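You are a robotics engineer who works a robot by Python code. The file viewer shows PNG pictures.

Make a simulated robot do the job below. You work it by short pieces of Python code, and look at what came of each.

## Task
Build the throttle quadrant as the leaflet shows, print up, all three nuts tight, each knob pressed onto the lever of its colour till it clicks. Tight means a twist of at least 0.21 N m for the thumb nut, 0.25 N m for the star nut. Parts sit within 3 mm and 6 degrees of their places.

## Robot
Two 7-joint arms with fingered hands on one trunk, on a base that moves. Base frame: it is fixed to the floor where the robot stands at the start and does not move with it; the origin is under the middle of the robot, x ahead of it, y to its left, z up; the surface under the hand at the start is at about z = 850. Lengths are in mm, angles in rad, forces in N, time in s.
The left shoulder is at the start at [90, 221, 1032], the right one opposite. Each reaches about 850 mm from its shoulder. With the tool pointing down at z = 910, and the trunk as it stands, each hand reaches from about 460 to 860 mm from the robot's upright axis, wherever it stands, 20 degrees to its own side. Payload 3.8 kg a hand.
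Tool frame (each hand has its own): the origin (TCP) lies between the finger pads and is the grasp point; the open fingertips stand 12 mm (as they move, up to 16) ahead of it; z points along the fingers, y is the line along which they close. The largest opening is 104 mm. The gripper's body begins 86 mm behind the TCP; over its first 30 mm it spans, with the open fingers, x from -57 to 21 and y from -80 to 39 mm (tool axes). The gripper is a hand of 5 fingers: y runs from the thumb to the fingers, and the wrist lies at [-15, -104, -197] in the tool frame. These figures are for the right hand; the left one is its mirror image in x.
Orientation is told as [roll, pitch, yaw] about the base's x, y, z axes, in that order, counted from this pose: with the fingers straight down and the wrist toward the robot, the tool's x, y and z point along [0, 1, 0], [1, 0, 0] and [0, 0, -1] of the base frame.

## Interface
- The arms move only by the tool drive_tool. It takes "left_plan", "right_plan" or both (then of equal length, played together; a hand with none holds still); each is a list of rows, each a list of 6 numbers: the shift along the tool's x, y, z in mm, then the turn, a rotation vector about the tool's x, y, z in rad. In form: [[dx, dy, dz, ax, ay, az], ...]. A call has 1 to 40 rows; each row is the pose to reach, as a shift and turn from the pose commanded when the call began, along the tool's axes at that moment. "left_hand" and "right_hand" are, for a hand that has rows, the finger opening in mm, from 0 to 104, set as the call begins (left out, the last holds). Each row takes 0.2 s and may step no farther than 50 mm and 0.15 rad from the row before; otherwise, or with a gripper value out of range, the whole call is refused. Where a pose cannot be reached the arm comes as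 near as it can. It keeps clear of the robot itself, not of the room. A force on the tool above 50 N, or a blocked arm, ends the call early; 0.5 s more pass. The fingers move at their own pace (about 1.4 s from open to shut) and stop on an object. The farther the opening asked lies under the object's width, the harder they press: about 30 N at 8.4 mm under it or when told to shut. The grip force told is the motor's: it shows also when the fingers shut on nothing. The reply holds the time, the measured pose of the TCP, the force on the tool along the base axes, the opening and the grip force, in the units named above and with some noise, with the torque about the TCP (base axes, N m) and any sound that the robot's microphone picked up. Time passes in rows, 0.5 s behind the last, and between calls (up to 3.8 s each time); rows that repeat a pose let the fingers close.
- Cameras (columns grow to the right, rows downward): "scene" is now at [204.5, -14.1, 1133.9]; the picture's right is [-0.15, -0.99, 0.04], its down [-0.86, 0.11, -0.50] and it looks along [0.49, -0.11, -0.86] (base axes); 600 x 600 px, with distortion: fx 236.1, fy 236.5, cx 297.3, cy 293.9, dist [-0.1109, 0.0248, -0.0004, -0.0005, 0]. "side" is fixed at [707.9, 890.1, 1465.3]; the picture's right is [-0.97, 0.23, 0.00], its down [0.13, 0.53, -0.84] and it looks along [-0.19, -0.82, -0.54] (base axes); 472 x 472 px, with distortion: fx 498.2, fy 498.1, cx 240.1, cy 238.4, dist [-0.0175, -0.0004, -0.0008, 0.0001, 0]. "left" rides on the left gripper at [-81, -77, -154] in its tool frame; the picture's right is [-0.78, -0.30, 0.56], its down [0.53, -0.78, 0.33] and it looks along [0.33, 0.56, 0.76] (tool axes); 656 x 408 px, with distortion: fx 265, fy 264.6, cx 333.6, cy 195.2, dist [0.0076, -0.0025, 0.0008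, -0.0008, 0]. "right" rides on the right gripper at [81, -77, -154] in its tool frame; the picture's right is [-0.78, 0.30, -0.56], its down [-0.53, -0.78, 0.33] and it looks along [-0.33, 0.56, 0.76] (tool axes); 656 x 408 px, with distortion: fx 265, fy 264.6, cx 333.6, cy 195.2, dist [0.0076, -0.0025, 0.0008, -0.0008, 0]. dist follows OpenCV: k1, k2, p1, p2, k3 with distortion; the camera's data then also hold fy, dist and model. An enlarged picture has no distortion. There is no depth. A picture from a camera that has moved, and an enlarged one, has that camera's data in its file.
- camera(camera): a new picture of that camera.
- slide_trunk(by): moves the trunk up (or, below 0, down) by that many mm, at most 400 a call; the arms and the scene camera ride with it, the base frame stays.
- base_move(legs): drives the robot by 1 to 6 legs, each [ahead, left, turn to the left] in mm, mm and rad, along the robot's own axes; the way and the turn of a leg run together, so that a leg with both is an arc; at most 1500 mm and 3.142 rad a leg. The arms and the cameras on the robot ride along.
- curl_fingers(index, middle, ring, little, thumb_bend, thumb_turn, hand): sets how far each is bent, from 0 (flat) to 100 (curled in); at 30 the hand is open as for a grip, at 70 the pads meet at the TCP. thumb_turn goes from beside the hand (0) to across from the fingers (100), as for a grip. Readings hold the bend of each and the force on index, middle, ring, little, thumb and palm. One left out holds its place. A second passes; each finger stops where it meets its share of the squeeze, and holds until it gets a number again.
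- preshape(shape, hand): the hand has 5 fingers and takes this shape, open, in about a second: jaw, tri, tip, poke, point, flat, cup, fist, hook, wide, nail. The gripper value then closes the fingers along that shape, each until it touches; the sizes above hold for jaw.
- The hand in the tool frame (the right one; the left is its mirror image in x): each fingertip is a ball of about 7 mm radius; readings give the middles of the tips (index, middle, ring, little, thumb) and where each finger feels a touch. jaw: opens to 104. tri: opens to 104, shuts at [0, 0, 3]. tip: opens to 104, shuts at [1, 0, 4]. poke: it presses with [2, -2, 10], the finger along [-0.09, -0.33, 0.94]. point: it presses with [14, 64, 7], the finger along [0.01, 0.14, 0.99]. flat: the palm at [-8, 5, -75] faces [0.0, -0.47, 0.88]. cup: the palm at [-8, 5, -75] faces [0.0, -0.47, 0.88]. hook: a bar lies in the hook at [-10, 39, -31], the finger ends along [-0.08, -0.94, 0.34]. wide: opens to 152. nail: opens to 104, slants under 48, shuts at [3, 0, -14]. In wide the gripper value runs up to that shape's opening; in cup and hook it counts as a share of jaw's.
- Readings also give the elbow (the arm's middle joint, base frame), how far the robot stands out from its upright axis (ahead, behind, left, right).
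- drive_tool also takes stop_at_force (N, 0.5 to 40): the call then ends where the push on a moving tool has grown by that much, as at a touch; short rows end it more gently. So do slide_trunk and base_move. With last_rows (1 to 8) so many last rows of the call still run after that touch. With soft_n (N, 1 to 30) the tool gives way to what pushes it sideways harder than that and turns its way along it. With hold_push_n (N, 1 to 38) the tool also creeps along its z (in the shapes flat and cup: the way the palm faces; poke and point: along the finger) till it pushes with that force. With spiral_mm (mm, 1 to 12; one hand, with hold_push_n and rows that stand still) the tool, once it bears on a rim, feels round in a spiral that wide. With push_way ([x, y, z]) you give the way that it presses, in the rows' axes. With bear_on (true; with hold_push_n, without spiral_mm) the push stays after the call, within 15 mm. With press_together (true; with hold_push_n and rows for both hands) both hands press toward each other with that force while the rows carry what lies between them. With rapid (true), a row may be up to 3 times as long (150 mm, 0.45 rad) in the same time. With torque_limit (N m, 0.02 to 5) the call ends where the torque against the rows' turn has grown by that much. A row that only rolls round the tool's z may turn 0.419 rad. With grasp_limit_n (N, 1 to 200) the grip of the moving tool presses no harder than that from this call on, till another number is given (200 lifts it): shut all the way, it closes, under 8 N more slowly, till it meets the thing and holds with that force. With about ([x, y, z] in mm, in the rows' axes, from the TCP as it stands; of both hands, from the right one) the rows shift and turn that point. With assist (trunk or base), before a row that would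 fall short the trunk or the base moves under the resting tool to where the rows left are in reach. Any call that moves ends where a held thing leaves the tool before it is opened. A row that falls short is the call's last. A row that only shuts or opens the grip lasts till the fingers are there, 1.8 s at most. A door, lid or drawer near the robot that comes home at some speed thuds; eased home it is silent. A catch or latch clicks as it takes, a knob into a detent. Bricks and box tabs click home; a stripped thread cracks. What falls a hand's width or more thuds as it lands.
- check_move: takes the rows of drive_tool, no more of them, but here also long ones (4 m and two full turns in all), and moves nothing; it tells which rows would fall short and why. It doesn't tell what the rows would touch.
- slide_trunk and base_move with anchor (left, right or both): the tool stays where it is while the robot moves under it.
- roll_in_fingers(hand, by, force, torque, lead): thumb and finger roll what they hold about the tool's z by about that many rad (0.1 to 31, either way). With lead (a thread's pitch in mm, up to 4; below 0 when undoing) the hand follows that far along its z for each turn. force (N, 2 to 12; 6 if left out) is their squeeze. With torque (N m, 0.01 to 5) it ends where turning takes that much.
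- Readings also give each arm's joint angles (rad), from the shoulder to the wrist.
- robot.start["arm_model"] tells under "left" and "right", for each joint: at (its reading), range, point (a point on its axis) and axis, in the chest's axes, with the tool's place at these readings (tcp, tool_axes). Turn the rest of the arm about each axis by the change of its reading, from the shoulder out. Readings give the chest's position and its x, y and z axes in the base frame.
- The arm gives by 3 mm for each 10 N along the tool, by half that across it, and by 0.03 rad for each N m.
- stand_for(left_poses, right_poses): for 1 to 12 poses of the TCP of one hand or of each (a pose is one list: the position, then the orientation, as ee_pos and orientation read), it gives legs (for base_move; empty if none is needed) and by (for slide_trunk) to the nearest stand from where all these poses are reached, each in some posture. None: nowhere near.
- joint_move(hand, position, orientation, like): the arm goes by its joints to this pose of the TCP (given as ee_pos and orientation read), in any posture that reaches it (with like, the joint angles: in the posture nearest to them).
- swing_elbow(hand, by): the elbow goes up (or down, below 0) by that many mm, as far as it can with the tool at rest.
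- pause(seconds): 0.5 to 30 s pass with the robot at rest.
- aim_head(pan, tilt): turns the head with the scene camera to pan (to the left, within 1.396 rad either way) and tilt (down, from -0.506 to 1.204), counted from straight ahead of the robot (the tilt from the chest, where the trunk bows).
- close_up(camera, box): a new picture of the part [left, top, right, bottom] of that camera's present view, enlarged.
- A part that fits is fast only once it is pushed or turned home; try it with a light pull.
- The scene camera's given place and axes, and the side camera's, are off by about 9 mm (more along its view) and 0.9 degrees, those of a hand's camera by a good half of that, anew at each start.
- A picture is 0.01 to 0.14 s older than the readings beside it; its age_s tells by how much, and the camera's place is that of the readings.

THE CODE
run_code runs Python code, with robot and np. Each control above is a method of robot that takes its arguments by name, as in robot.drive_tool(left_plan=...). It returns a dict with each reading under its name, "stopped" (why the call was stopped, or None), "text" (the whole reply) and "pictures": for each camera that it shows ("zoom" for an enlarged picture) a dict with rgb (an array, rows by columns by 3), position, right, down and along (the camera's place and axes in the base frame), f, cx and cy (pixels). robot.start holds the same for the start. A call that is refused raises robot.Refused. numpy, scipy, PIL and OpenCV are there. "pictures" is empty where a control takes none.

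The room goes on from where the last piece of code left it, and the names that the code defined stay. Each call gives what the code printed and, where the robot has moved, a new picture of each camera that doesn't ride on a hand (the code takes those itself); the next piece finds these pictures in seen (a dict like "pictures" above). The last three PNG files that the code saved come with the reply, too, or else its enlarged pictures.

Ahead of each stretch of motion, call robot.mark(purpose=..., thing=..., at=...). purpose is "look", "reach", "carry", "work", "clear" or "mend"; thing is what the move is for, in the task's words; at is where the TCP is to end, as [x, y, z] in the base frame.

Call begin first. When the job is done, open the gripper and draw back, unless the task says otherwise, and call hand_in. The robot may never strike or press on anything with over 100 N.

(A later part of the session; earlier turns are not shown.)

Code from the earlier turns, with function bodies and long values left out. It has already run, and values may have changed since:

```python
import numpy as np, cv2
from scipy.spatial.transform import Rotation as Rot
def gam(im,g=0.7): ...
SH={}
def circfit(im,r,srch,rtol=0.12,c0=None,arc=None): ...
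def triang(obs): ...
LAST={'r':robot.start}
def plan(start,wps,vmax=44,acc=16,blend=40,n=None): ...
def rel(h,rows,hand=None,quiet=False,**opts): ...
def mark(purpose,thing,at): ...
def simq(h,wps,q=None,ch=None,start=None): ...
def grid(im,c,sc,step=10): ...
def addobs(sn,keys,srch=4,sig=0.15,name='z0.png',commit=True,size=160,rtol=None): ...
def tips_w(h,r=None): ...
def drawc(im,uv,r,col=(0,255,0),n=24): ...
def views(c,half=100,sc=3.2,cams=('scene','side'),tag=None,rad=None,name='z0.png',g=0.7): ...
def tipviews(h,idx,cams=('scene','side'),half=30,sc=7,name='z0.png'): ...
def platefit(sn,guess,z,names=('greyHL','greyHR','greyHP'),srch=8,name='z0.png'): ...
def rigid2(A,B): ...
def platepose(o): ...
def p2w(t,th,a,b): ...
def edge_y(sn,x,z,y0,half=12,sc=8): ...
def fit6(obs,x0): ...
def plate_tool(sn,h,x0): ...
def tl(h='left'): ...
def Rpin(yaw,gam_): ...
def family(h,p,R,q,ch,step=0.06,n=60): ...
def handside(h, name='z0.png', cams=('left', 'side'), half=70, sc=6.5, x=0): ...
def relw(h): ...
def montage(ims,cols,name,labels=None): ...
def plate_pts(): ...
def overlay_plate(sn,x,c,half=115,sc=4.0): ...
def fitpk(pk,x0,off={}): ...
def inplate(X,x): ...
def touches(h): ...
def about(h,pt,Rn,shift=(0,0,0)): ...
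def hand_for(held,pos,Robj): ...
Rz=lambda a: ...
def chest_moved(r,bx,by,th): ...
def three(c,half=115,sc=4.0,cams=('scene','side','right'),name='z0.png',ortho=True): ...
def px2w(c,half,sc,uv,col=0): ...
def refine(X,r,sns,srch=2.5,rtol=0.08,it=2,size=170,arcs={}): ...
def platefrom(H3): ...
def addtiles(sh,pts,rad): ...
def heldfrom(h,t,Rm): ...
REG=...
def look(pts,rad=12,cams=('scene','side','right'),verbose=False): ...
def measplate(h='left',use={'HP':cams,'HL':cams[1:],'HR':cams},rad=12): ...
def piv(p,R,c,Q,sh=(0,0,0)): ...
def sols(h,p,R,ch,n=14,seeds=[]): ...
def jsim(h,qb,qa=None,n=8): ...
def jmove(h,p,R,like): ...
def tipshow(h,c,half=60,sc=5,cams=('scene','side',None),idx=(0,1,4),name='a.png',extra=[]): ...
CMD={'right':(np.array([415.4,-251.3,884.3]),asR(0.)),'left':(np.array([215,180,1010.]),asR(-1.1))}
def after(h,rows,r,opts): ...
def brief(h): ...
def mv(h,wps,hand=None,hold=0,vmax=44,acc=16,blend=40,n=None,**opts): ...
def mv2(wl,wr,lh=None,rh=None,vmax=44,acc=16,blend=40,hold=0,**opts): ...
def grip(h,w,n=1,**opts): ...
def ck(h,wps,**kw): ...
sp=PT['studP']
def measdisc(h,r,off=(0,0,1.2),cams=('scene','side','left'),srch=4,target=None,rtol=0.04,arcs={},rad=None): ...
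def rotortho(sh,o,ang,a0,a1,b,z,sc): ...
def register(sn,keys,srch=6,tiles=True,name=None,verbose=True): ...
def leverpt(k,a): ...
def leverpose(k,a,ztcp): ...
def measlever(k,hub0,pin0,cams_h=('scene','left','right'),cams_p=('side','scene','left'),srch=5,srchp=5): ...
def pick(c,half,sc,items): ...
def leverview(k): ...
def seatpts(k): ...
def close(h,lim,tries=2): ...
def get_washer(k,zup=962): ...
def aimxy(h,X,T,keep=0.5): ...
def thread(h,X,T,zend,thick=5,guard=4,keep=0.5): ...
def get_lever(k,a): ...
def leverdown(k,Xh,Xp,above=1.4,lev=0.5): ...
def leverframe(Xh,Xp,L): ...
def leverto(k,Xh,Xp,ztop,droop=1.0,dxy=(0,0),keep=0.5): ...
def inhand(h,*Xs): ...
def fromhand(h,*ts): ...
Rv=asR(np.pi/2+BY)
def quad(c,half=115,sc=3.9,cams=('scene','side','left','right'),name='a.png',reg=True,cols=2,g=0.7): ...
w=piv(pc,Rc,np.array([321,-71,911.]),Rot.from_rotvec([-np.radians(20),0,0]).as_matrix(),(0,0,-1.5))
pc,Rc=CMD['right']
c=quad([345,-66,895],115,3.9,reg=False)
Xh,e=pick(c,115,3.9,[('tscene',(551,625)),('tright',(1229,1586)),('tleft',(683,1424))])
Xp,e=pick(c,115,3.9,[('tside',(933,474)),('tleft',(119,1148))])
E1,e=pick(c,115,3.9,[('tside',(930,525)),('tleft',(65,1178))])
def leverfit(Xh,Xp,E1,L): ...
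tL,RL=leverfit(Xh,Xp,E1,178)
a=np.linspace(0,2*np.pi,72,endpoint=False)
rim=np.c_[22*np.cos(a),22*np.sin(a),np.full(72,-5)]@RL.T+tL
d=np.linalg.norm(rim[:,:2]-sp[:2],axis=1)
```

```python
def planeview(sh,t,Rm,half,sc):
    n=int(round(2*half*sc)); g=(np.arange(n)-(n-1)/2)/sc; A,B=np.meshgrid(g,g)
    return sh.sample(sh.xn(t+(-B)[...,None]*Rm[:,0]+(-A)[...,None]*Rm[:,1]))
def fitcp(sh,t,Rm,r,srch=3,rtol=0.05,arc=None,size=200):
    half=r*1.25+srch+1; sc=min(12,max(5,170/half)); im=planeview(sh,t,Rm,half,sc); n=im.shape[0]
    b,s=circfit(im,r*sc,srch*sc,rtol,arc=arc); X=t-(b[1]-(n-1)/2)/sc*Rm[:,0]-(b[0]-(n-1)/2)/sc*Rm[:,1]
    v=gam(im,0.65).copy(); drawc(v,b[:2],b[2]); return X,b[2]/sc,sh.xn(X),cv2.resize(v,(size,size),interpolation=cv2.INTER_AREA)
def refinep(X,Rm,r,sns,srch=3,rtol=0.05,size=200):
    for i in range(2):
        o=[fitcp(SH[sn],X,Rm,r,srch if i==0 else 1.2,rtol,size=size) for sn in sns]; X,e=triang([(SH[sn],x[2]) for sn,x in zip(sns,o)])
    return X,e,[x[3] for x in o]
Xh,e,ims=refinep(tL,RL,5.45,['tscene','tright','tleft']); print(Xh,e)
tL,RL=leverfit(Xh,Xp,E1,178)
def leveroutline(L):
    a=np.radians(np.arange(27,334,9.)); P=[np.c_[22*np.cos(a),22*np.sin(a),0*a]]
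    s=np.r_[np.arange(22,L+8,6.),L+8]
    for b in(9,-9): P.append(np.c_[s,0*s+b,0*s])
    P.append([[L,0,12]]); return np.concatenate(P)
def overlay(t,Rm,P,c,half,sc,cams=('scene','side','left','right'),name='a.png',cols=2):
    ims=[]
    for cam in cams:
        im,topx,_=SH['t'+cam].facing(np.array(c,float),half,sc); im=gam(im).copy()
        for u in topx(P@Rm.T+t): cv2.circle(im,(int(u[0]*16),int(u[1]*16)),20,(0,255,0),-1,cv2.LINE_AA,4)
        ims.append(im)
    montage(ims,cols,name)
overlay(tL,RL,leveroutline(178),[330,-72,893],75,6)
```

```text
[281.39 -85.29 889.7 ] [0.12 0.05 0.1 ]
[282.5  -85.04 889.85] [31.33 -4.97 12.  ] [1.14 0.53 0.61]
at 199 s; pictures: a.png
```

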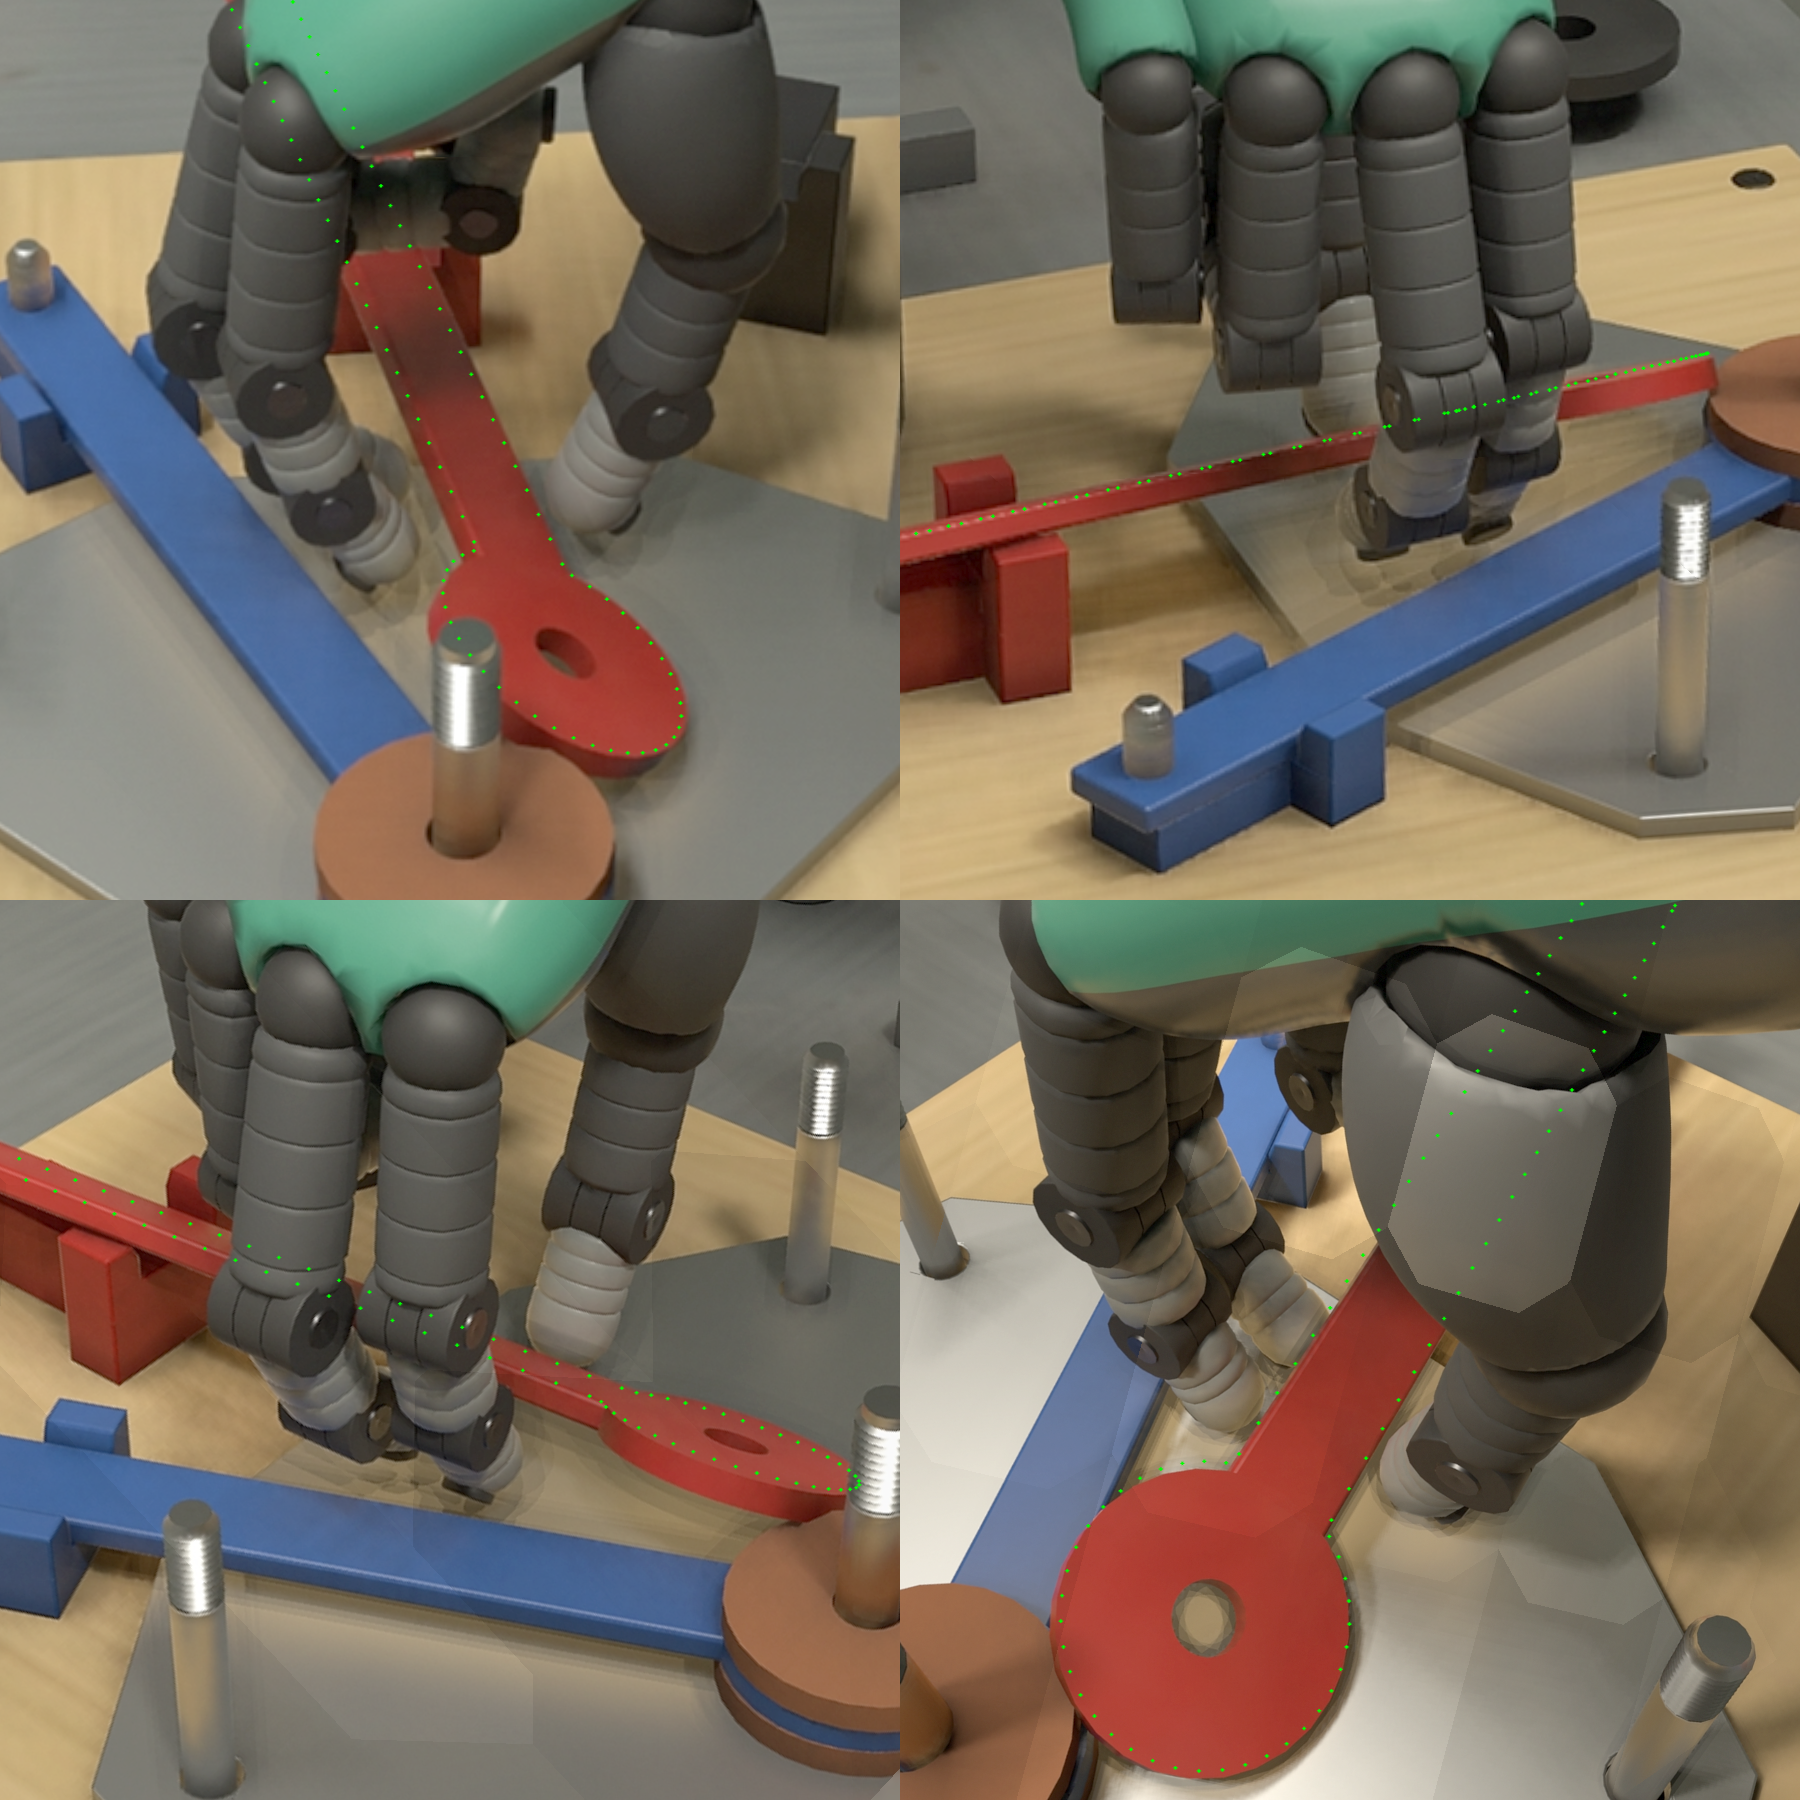

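```python
RL=Rot.from_euler('xyz',np.radians([30.0,-4.9,12.0])).as_matrix(); tL=Xh.copy()
Rg=RL@np.diag([-1.,1,-1]); pg=tL+RL@np.array([75,0,-2.5])-Rg@np.array([0,-1.2,3.5]); print(pg)
pc,Rc=CMD['right']
mid=(Rot.from_matrix(Rc)*Rot.from_rotvec(0.4*Rot.from_matrix(Rc.T@Rg).as_rotvec())).as_matrix()
wps=[(pc*0.6+pg*0.4+[0,0,4],mid),(pg,Rg)]
pp,RR=plan(CMD['right'],wps,vmax=20,acc=8)
for p_,R_ in zip(pp,RR):
    T=np.array([[9,22,3.6],[-9,22,3.6],[0,-23,3.]])@R_.T+p_; Lc=(T-tL)@RL+[0,0,2.5]; print(Lc[:,1:].round(1).tolist(),T[:,2].round(1))
ck('right',wps,vmax=20,acc=8)
mark('mend','red lever',pg)
mv('right',wps,hand=30,vmax=20,acc=8,stop_at_force=5)
T=tips_w('right')[[0,1,4]]; print(((T-tL)@RL+[0,0,2.5]).round(1))
tipshow('right',pg,half=55,sc=4.2,cams=('scene','side','left','right'),extra=leveroutline(178)@RL.T+tL)
```

```text
[354.25 -69.25 897.57]
[[18.0, -12.5], [14.0, -11.9], [-21.6, 10.6]] [889.  889.  889.1]
[[18.9, -11.2], [15.1, -10.7], [-21.5, 10.5]] [890.6 890.7 889.3]
[[20.2, -9.2], [16.8, -8.8], [-21.3, 10.4]] [893.3 893.5 889.6]
[[21.4, -7.1], [18.4, -6.9], [-21.1, 10.2]] [896.  896.2 889.9]
[[22.3, -5.4], [19.8, -5.2], [-21.0, 9.5]] [898.2 898.6 889.7]
[[22.9, -4.0], [20.8, -4.0], [-21.1, 8.4]] [899.9 900.4 889. ]
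[[23.2, -3.1], [21.5, -3.1], [-21.3, 6.9]] [901.1 901.8 887.9]
[[23.3, -2.3], [22.1, -2.3], [-21.6, 5.2]] [902.1 903.  886.7]
[[23.3, -1.5], [22.6, -1.5], [-21.7, 3.4]] [903.1 904.2 885.5]
[[23.3, -0.7], [22.9, -0.8], [-21.8, 1.8]] [904.  905.3 884.4]
[[23.2, -0.3], [23.1, -0.3], [-21.8, 0.8]] [904.5 906.  883.7]
[[23.2, -0.1], [23.2, -0.1], [-21.8, 0.5]] [904.7 906.2 883.5]
12 rows: every row is in reach
t 202.1 right [354.2, -70.2, 896.1] [-0.099, -0.52, 1.832] F [-0.6, 0.1, -1.1] T [0.01, -0.02, -0.01] w 27.7 g 0.0 ff [0.1, 0.0, 0.1, 0.0, 0.0, 0.0] elbow [73.6, -310.9, 1017.0]
  off cmd [-0.  -1.  -1.5] [-0.08 -0.04  0.13]
[[ 65.4  21.9  -1.2]
 [ 83.7  20.9  -1.9]
 [ 75.2 -23.2  -0.2]]
at 202 s; pictures: scene, side, a.png
```

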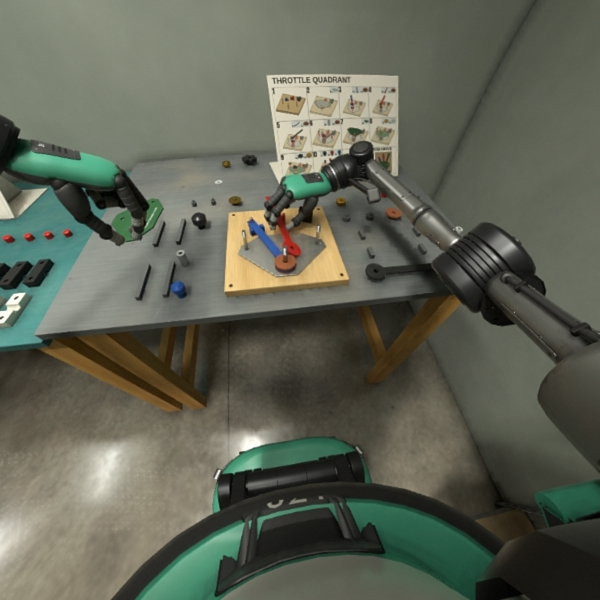

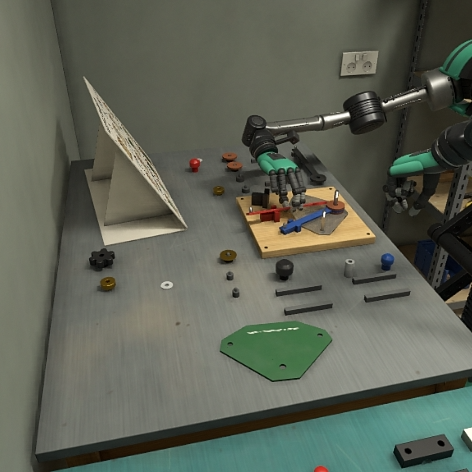

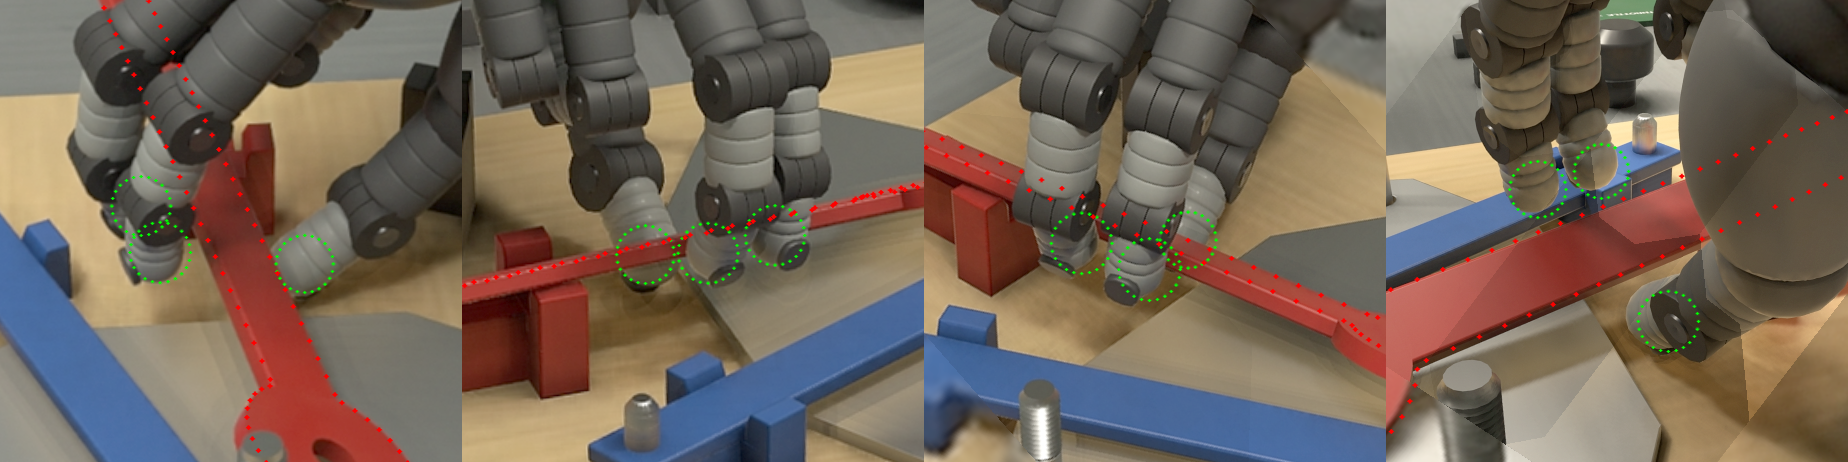

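```python
pc,Rc=CMD['right']
mv('right',[(pc+RL@[0,0.3,1.1],Rc)],vmax=4,acc=4)
T=tips_w('right')[[0,1,4]]; Tl=((T-tL)@RL+[0,0,2.5]); print(Tl.round(1))
if abs(Tl[:2,2].mean()+Tl[2,2])/2<1.0:
    close('right',18)
    T=tips_w('right')[[0,1,4]]; print(((T-tL)@RL+[0,0,2.5]).round(1))
tipshow('right',pg,half=55,sc=4.2,cams=('scene','side','left','right'),extra=leveroutline(178)@RL.T+tL)
```

```text
t 202.8 right [355.0, -69.7, 898.5] [-0.098, -0.521, 1.832] F [1.0, -0.8, 0.7] T [0.05, 0.0, 0.01] w 27.7 g 0.1 ff [0.0, 0.0, 0.0, 0.0, 0.0, 0.0] elbow [76.5, -313.1, 1018.3]
  off cmd [ 0.8 -0.1 -0.2] [-0.04  0.03  0.16]
[[ 66.5  23.3   0.7]
 [ 84.8  22.3  -0.1]
 [ 76.3 -21.8   1.7]]
t 203.9 right [355.0, -69.8, 898.7] [-0.098, -0.521, 1.832] F [-0.01, -0.2, 0.41] T [0.02, 0.01, 0.03] w 12.4 g 17.7 ff [3.3, 2.8, 0.0, 0.0, 6.1, 0.0] elbow [76.5, -313.1, 1018.3]
  off cmd [ 0.8 -0.2  0. ] [-0.04  0.03  0.16]
   tips [[8.5, 10.3, 4.2], [-9.4, 9.1, 3.6], [-24.0, -6.4, -55.5], [-36.4, -7.9, -61.7], [-0.2, -18.1, 2.5]] touch [[8.4, 5.5, 5.0], [-8.8, 5.6, 4.5], None, None, [0.9, -13.3, 3.0]]
[[ 67.2  11.4   0.6]
 [ 85.1  10.3   1.2]
 [ 75.9 -17.    2.3]]
at 204 s; pictures: scene, side, a.png
```

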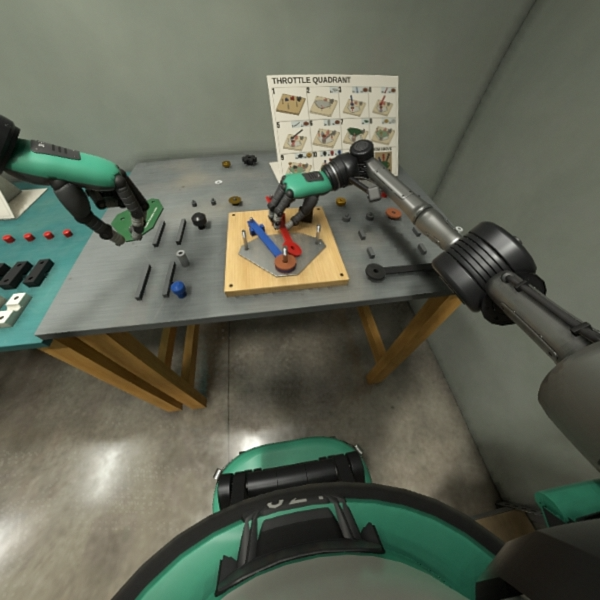

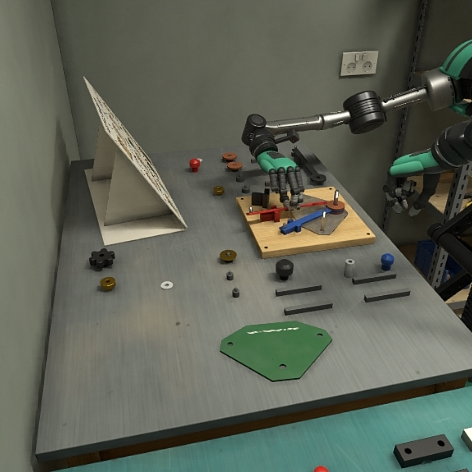

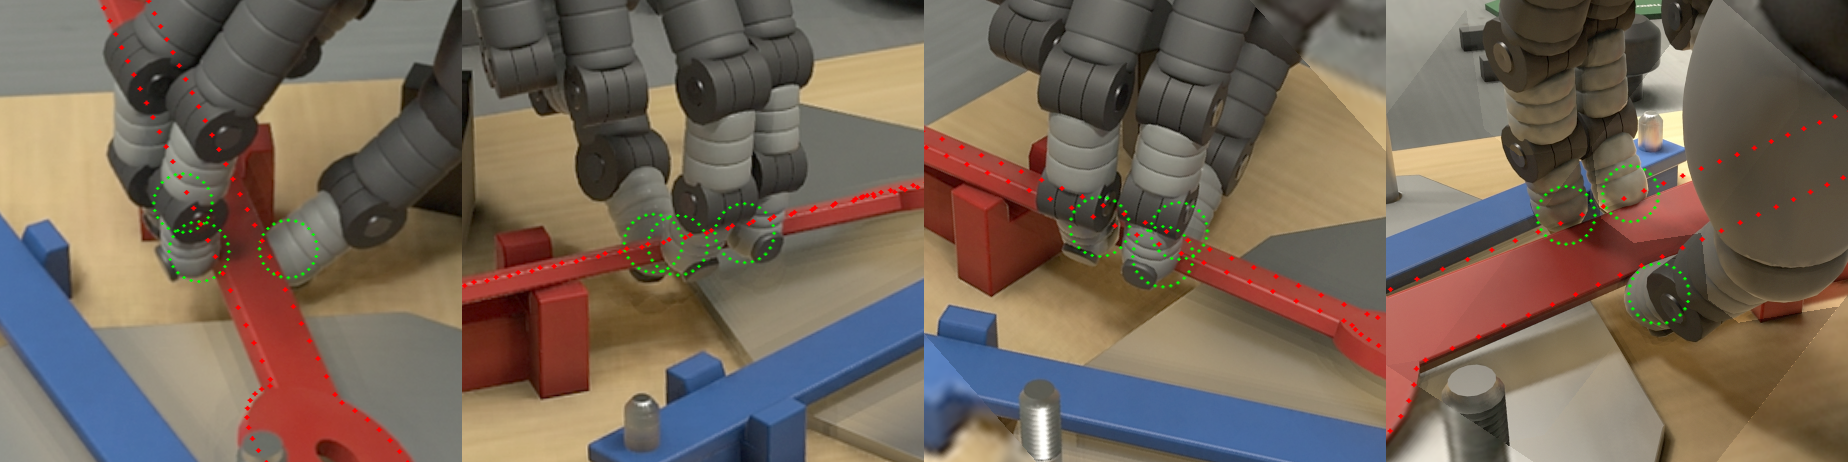

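```python
pc,Rc=CMD['right']; hub_t=np.array([75.8,-3.5,1.7])
mark('carry','red lever',[320,-62,897])
def hubat(X,R): return (np.array(X,float)-R@hub_t,R)
q=(Rot.from_matrix(Rc)*Rot.from_rotvec(0.75*Rot.from_matrix(Rc.T@Rv).as_rotvec())).as_matrix()
mv('right',[(pc+[0,0,12],Rc,0.5),hubat([278,-74,940],q),hubat([sp[0]+1,sp[1],948],Rv),(*hubat([sp[0],sp[1],938],Rv),0.5)],vmax=18,acc=5,blend=14)
print(LAST['r']['right_fingertips'],LAST['r']['right_touch'])
hub0,pin0=fromhand('right',hub_t,hub_t+[-178,0,-12])
REG['scene']=['FL','FR','NL','NR','brass','studL','studR','brown4','blackhub','washL']
look([hub0,pin0],28,('scene','side','left','right'))
montage([gam(SH['t'+c].facing(X,30,6)[0]) for X in (hub0,pin0) for c in ('scene','side','left','right')],4,'a.png')
```

```text
t 207.3 right [321.3, -62.3, 937.8] [-0.002, 0.0, 1.565] F [0.1, 0.5, -0.3] T [-0.04, -0.04, -0.02] w 9.3 g 18.0 ff [9.6, 7.8, 0.1, 0.0, 17.4, 0.1] elbow [74.4, -351.7, 1054.7]
  off cmd [ 1.1  0.5 -1.9] [-0.   -0.11  0.03]
[[7.3, 8.7, 3.7], [-10.7, 10.6, 3.7], [-25.4, -4.5, -66.4], [-36.6, -4.8, -71.5], [-0.6, -17.6, 3.4]] [[8.0, 5.8, 4.2], [-10.0, 4.9, 2.9], None, None, [-1.0, -13.2, 2.9]]
at 207 s; pictures: scene, side, a.png
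```

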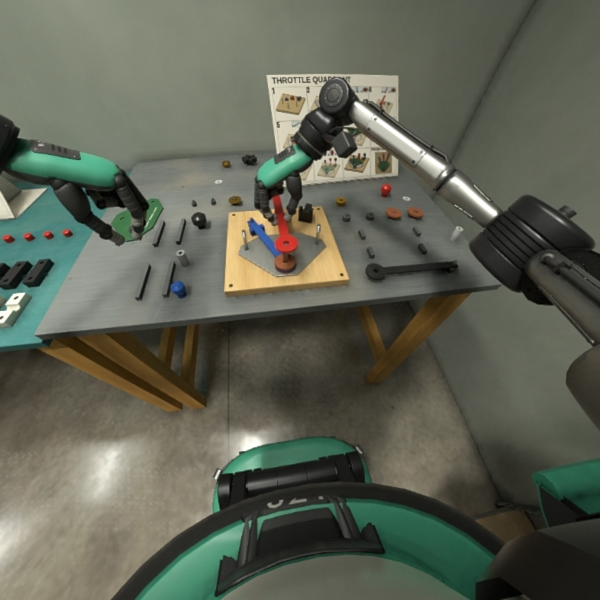

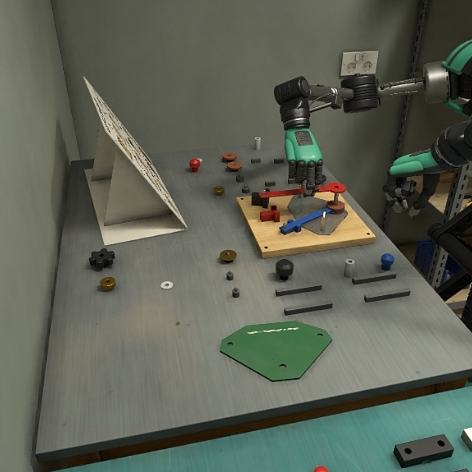

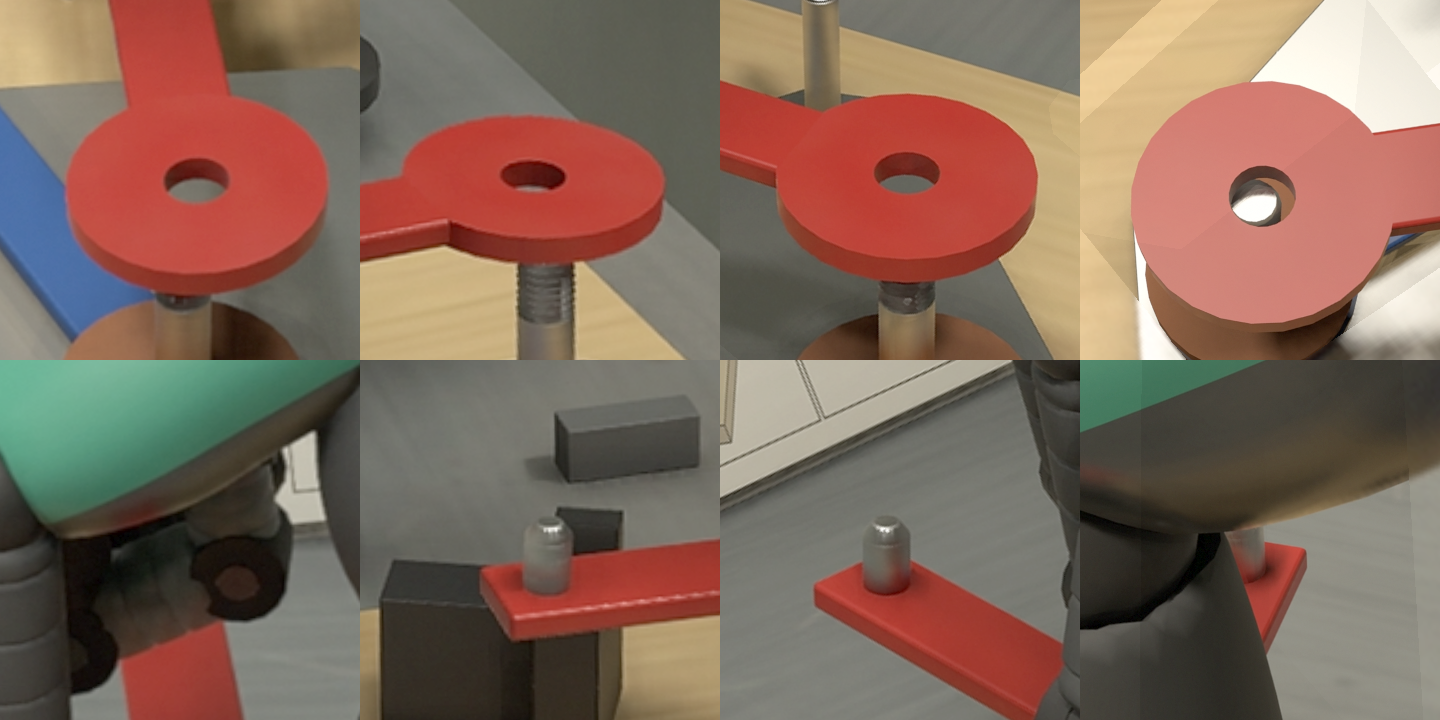

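```python
pin1,e=pick(pin0,30,6,[('tside',(548,522)),('tleft',(886,521))]); print(pin1,e)
Xh,Xp=measlever('red',hub0+[0.5,-2,0],pin1,cams_h=('scene','side','left','right'),cams_p=('side','left'),srch=3,srchp=1.0)
Xp=0.5*(Xp+pin1); print(np.degrees(leverframe(Xh,Xp,178)))
```

```text
[422.96 -63.04 953.13] [0.06 0.06]
hub [245.58 -68.15 935.58] [0.13 0.17 0.09 0.06] off [ 1.24 -2.37  7.52] 
pin [422.7  -62.74 953.45] [0.06 0.06] len 177.2 ang 2.12 pin rise-12 5.9
[ 1.7  -1.85]
at 207 s; pictures: a.png
```

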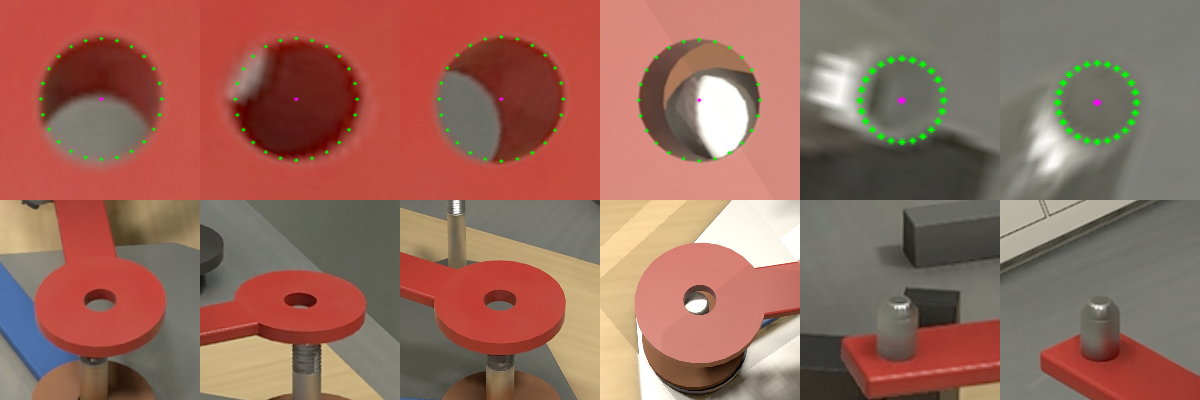

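```python
def leverstep(k,Xh,Xp,ztop,droop=-1.0,keep=0.5,dxy=(0,0),vmax=4,cams_p=('side','left'),**opts):
    ts=inhand('right',Xh,Xp); w=leverto(k,Xh,Xp,ztop,droop=droop,keep=keep,dxy=dxy)
    mv('right',[w],vmax=vmax,acc=3,**opts); print('   touch',LAST['r'].get('right_touch'))
    hub0,pin0=fromhand('right',*ts)
    Xh,Xp=measlever(k,hub0,pin0,cams_h=('scene','side','left'),cams_p=cams_p,srch=3,srchp=2.5)
    print('   vs rigid: hub',(Xh-hub0).round(1),'pin',(Xp-pin0).round(1)); return Xh,Xp
Xh,Xp=leverstep('red',Xh,Xp,935.5)
```

```text
t 208.6 right [319.3, -62.7, 935.9] [0.013, 0.005, 1.528] F [0.0, -0.2, -0.3] T [-0.01, -0.01, 0.0] w 9.4 g 18.4 ff [10.2, 7.9, 0.1, 0.0, 18.0, 0.1] elbow [71.7, -355.1, 1055.1]
  off cmd [-0.4  0.2 -0.5] [-0.26 -0.09 -0.04]
   touch [[8.2, 5.1, 4.1], [-10.7, 6.0, 5.1], None, None, [-1.0, -12.6, 2.6]]
hub [244.13 -65.83 934.  ] [0.06 0.11 0.1 ] off [-0.21 -0.05  5.94] 
pin [419.38 -67.1  948.51] [0.32 0.32] len 175.3 ang -0.05 pin rise-12 2.5
   vs rigid: hub [ 0.7 -0.1 -0.8] pin [-1.6 -0.1 -1.4]
at 209 s; pictures: scene, side, a.png
```

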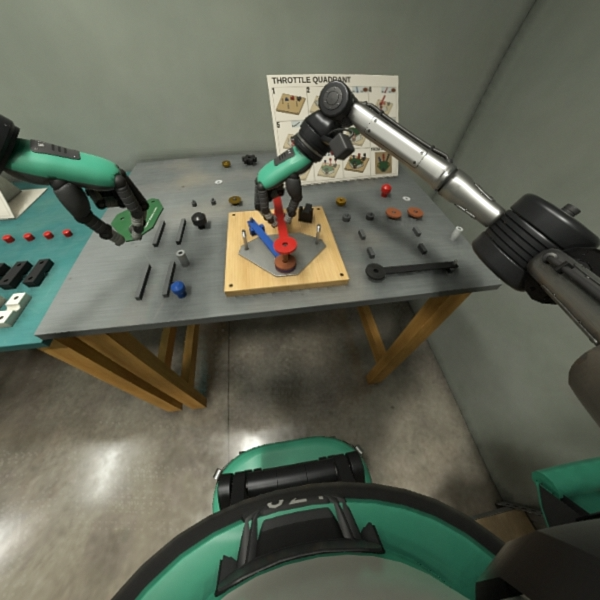

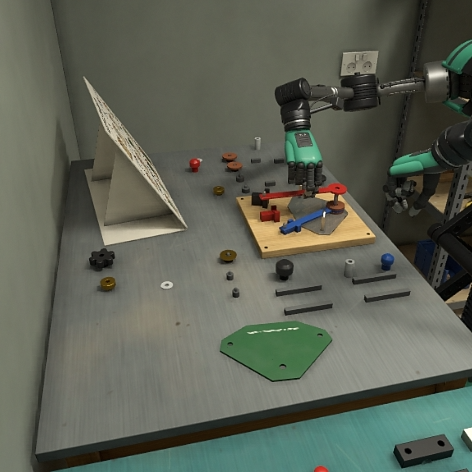

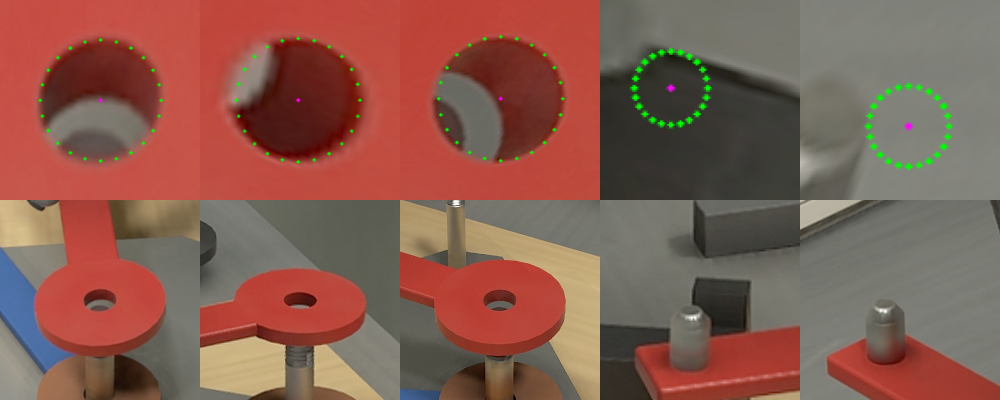

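```python
def meashub(X0,cams=('scene','side','left'),r=5.45,srch=3,T=None):
    T=sp if T is None else T
    look([X0],28,cams); X,e,i1,_=refine(X0,r,['t'+c for c in cams],srch=srch,rtol=0.04,size=240)
    print('hub',X,e,'off',(X-T).round(2),'vs rigid',(X-X0).round(1))
    montage(i1+[gam(SH['t'+c].facing(X,30,4)[0]) for c in cams],len(cams),'a.png'); return X
ts=inhand('right',Xh); pc,Rc=CMD['right']
mv('right',[(pc+[0.1,0,-4.5],Rc)],vmax=2,acc=2)
Xh=meashub(fromhand('right',*ts)[0])
```

```text
t 209.6 right [320.0, -63.2, 929.6] [0.013, 0.005, 1.528] F [0.7, 0.1, -0.5] T [0.0, -0.01, 0.03] w 9.3 g 18.0 ff [10.4, 7.1, 0.0, 0.0, 17.6, 0.0] elbow [72.1, -356.4, 1054.3]
  off cmd [ 0.2 -0.3 -2.3] [-0.26 -0.09 -0.04]
hub [244.12 -64.91 929.64] [0.08 0.1  0.09] off [-0.22  0.87  1.58] vs rigid [-0.7  1.4  1.9]
at 210 s; pictures: scene, side, a.png
```

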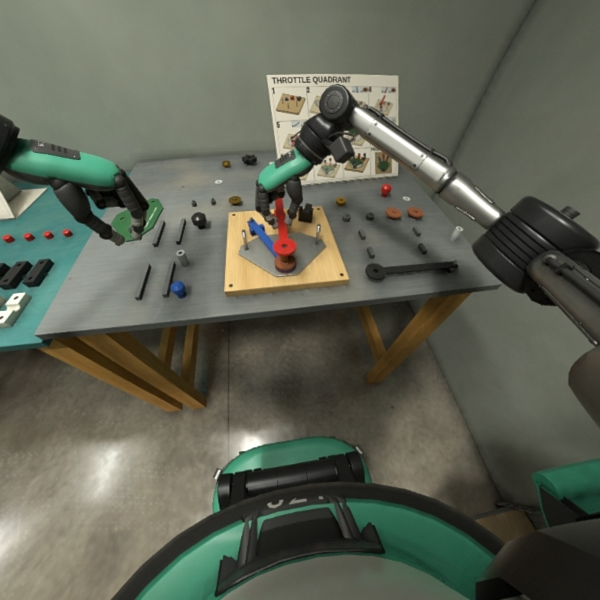

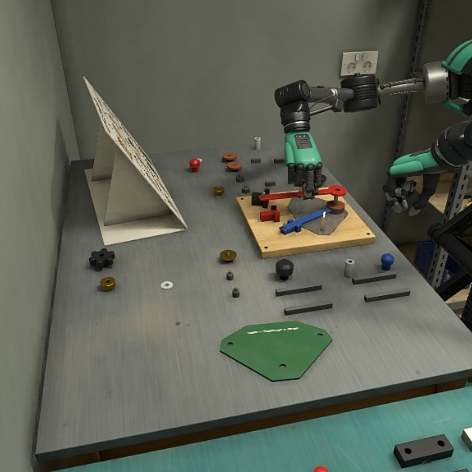

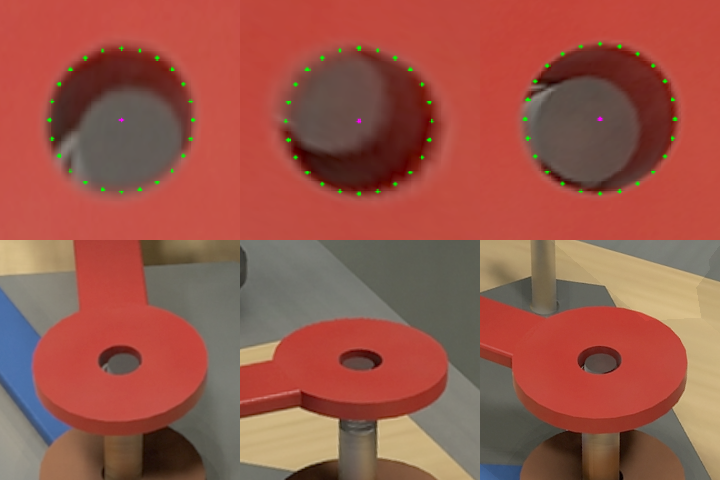

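```python
ts=inhand('right',Xh); pc,Rc=CMD['right']
mv('right',[(pc+[0,-0.5,-15],Rc)],vmax=5,acc=3,stop_at_force=4); print(LAST['r']['right_touch'])
X0=fromhand('right',*ts)[0]
def measrim(X0,r=22,cams=('scene','side','left'),T=None,srch=3):
    T=sp if T is None else T
    look([X0],r+10,cams); X,e,i1,_=refine(X0,r,['t'+c for c in cams],srch=srch,rtol=0.0,size=240)
    print('rim',X,e,'off',(X-T).round(2),'vs rigid',(X-X0).round(1)); return X,i1
Xh,i1=measrim(X0)
c=quad([335,-66,905],110,3.0,cams=('scene','side','left'),reg=False,cols=3)
```

```text
t 210.9 right [319.6, -63.2, 916.2] [0.013, 0.005, 1.528] F [0.9, 0.3, -0.7] T [-0.02, -0.01, 0.04] w 9.3 g 17.9 ff [10.2, 7.2, 0.0, 0.0, 17.6, 0.1] elbow [71.2, -356.9, 1049.3]
  off cmd [-0.2  0.2 -0.7] [-0.26 -0.09 -0.04]
[[7.7, 5.3, 3.5], [-8.5, 5.3, 4.1], None, None, [-0.3, -13.0, 3.3]]
rim [244.13 -64.89 915.76] [0.16 0.08 0.13] off [ -0.21   0.89 -12.3 ] vs rigid [ 0.4  0.  -0.5]
montage scaled 0.9595959595959596
at 211 s; pictures: scene, side, a.png
```

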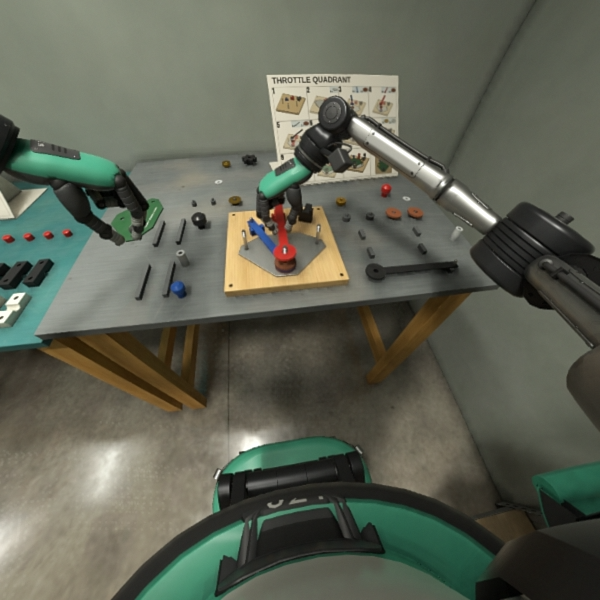

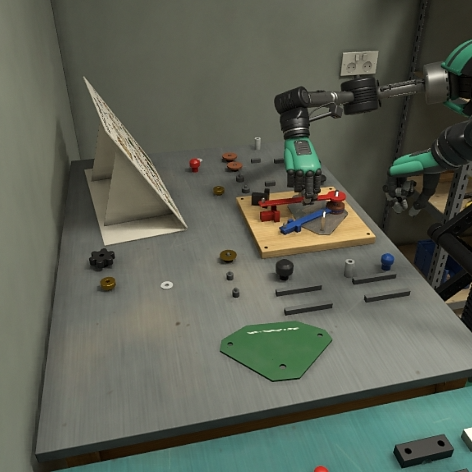

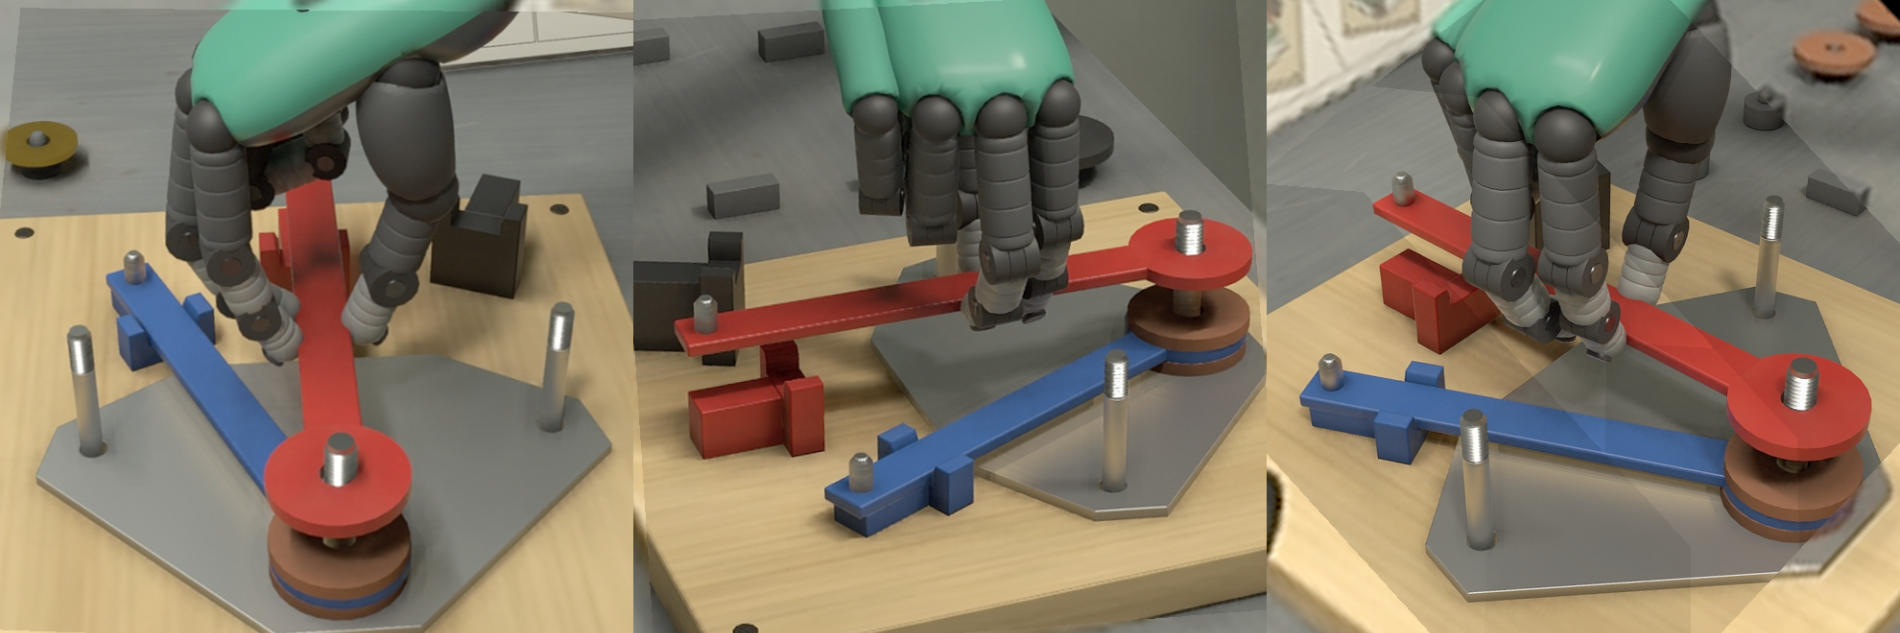

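```python
register('tleft',REG['left'],verbose=False)
Xp,e=pick(c,110,3.0,[('tside',(705/0.9596,299/0.9596)),('tleft',(1402/0.9596,176/0.9596))]); h_,e_,pin_,an=seatpts('red'); print(Xp,e,(Rz(-an)@(Xp-pin_)).round(1))
lat=(Rz(-an)@(Xp-pin_))[1]; assert abs(lat)<4
pc,Rc=CMD['right']
Q=Rz(-(lat-0.4)/178); w1=piv(pc,Rc,Xh,Q,(0,-0.3,-7)); w2=piv(pc,Rc,Xh,Q,(0,-0.3,896.2-Xh[2]))
mv('right',[w1,w2],vmax=4,acc=3,blend=2,stop_at_force=4)
leverview('red')
```

```text
[422.93 -65.91 928.75] [0.31 0.31] [ 0.6  1.  21.6]
t 212.9 right [320.7, -63.4, 900.3] [0.012, 0.005, 1.526] F [0.2, 0.2, 0.7] T [-0.04, -0.02, -0.04] w 8.7 g 18.0 ff [10.3, 7.3, 0.0, 0.1, 17.6, 0.0] elbow [69.0, -358.1, 1043.6]
  STOPPED: stopped in row 7 (right hand): the force on the tool changed by as much as was asked; the commanded pose now lies on the row's line, as far along as the tool got
  > stopped in row 7 (right hand): the force on the tool changed by as much as was asked; the commanded pose now lies on the row's line, as far along as the tool got
  (cmd reset; off [0.9 0.6 2.9] )
at 213 s; pictures: scene, side, a.png
```

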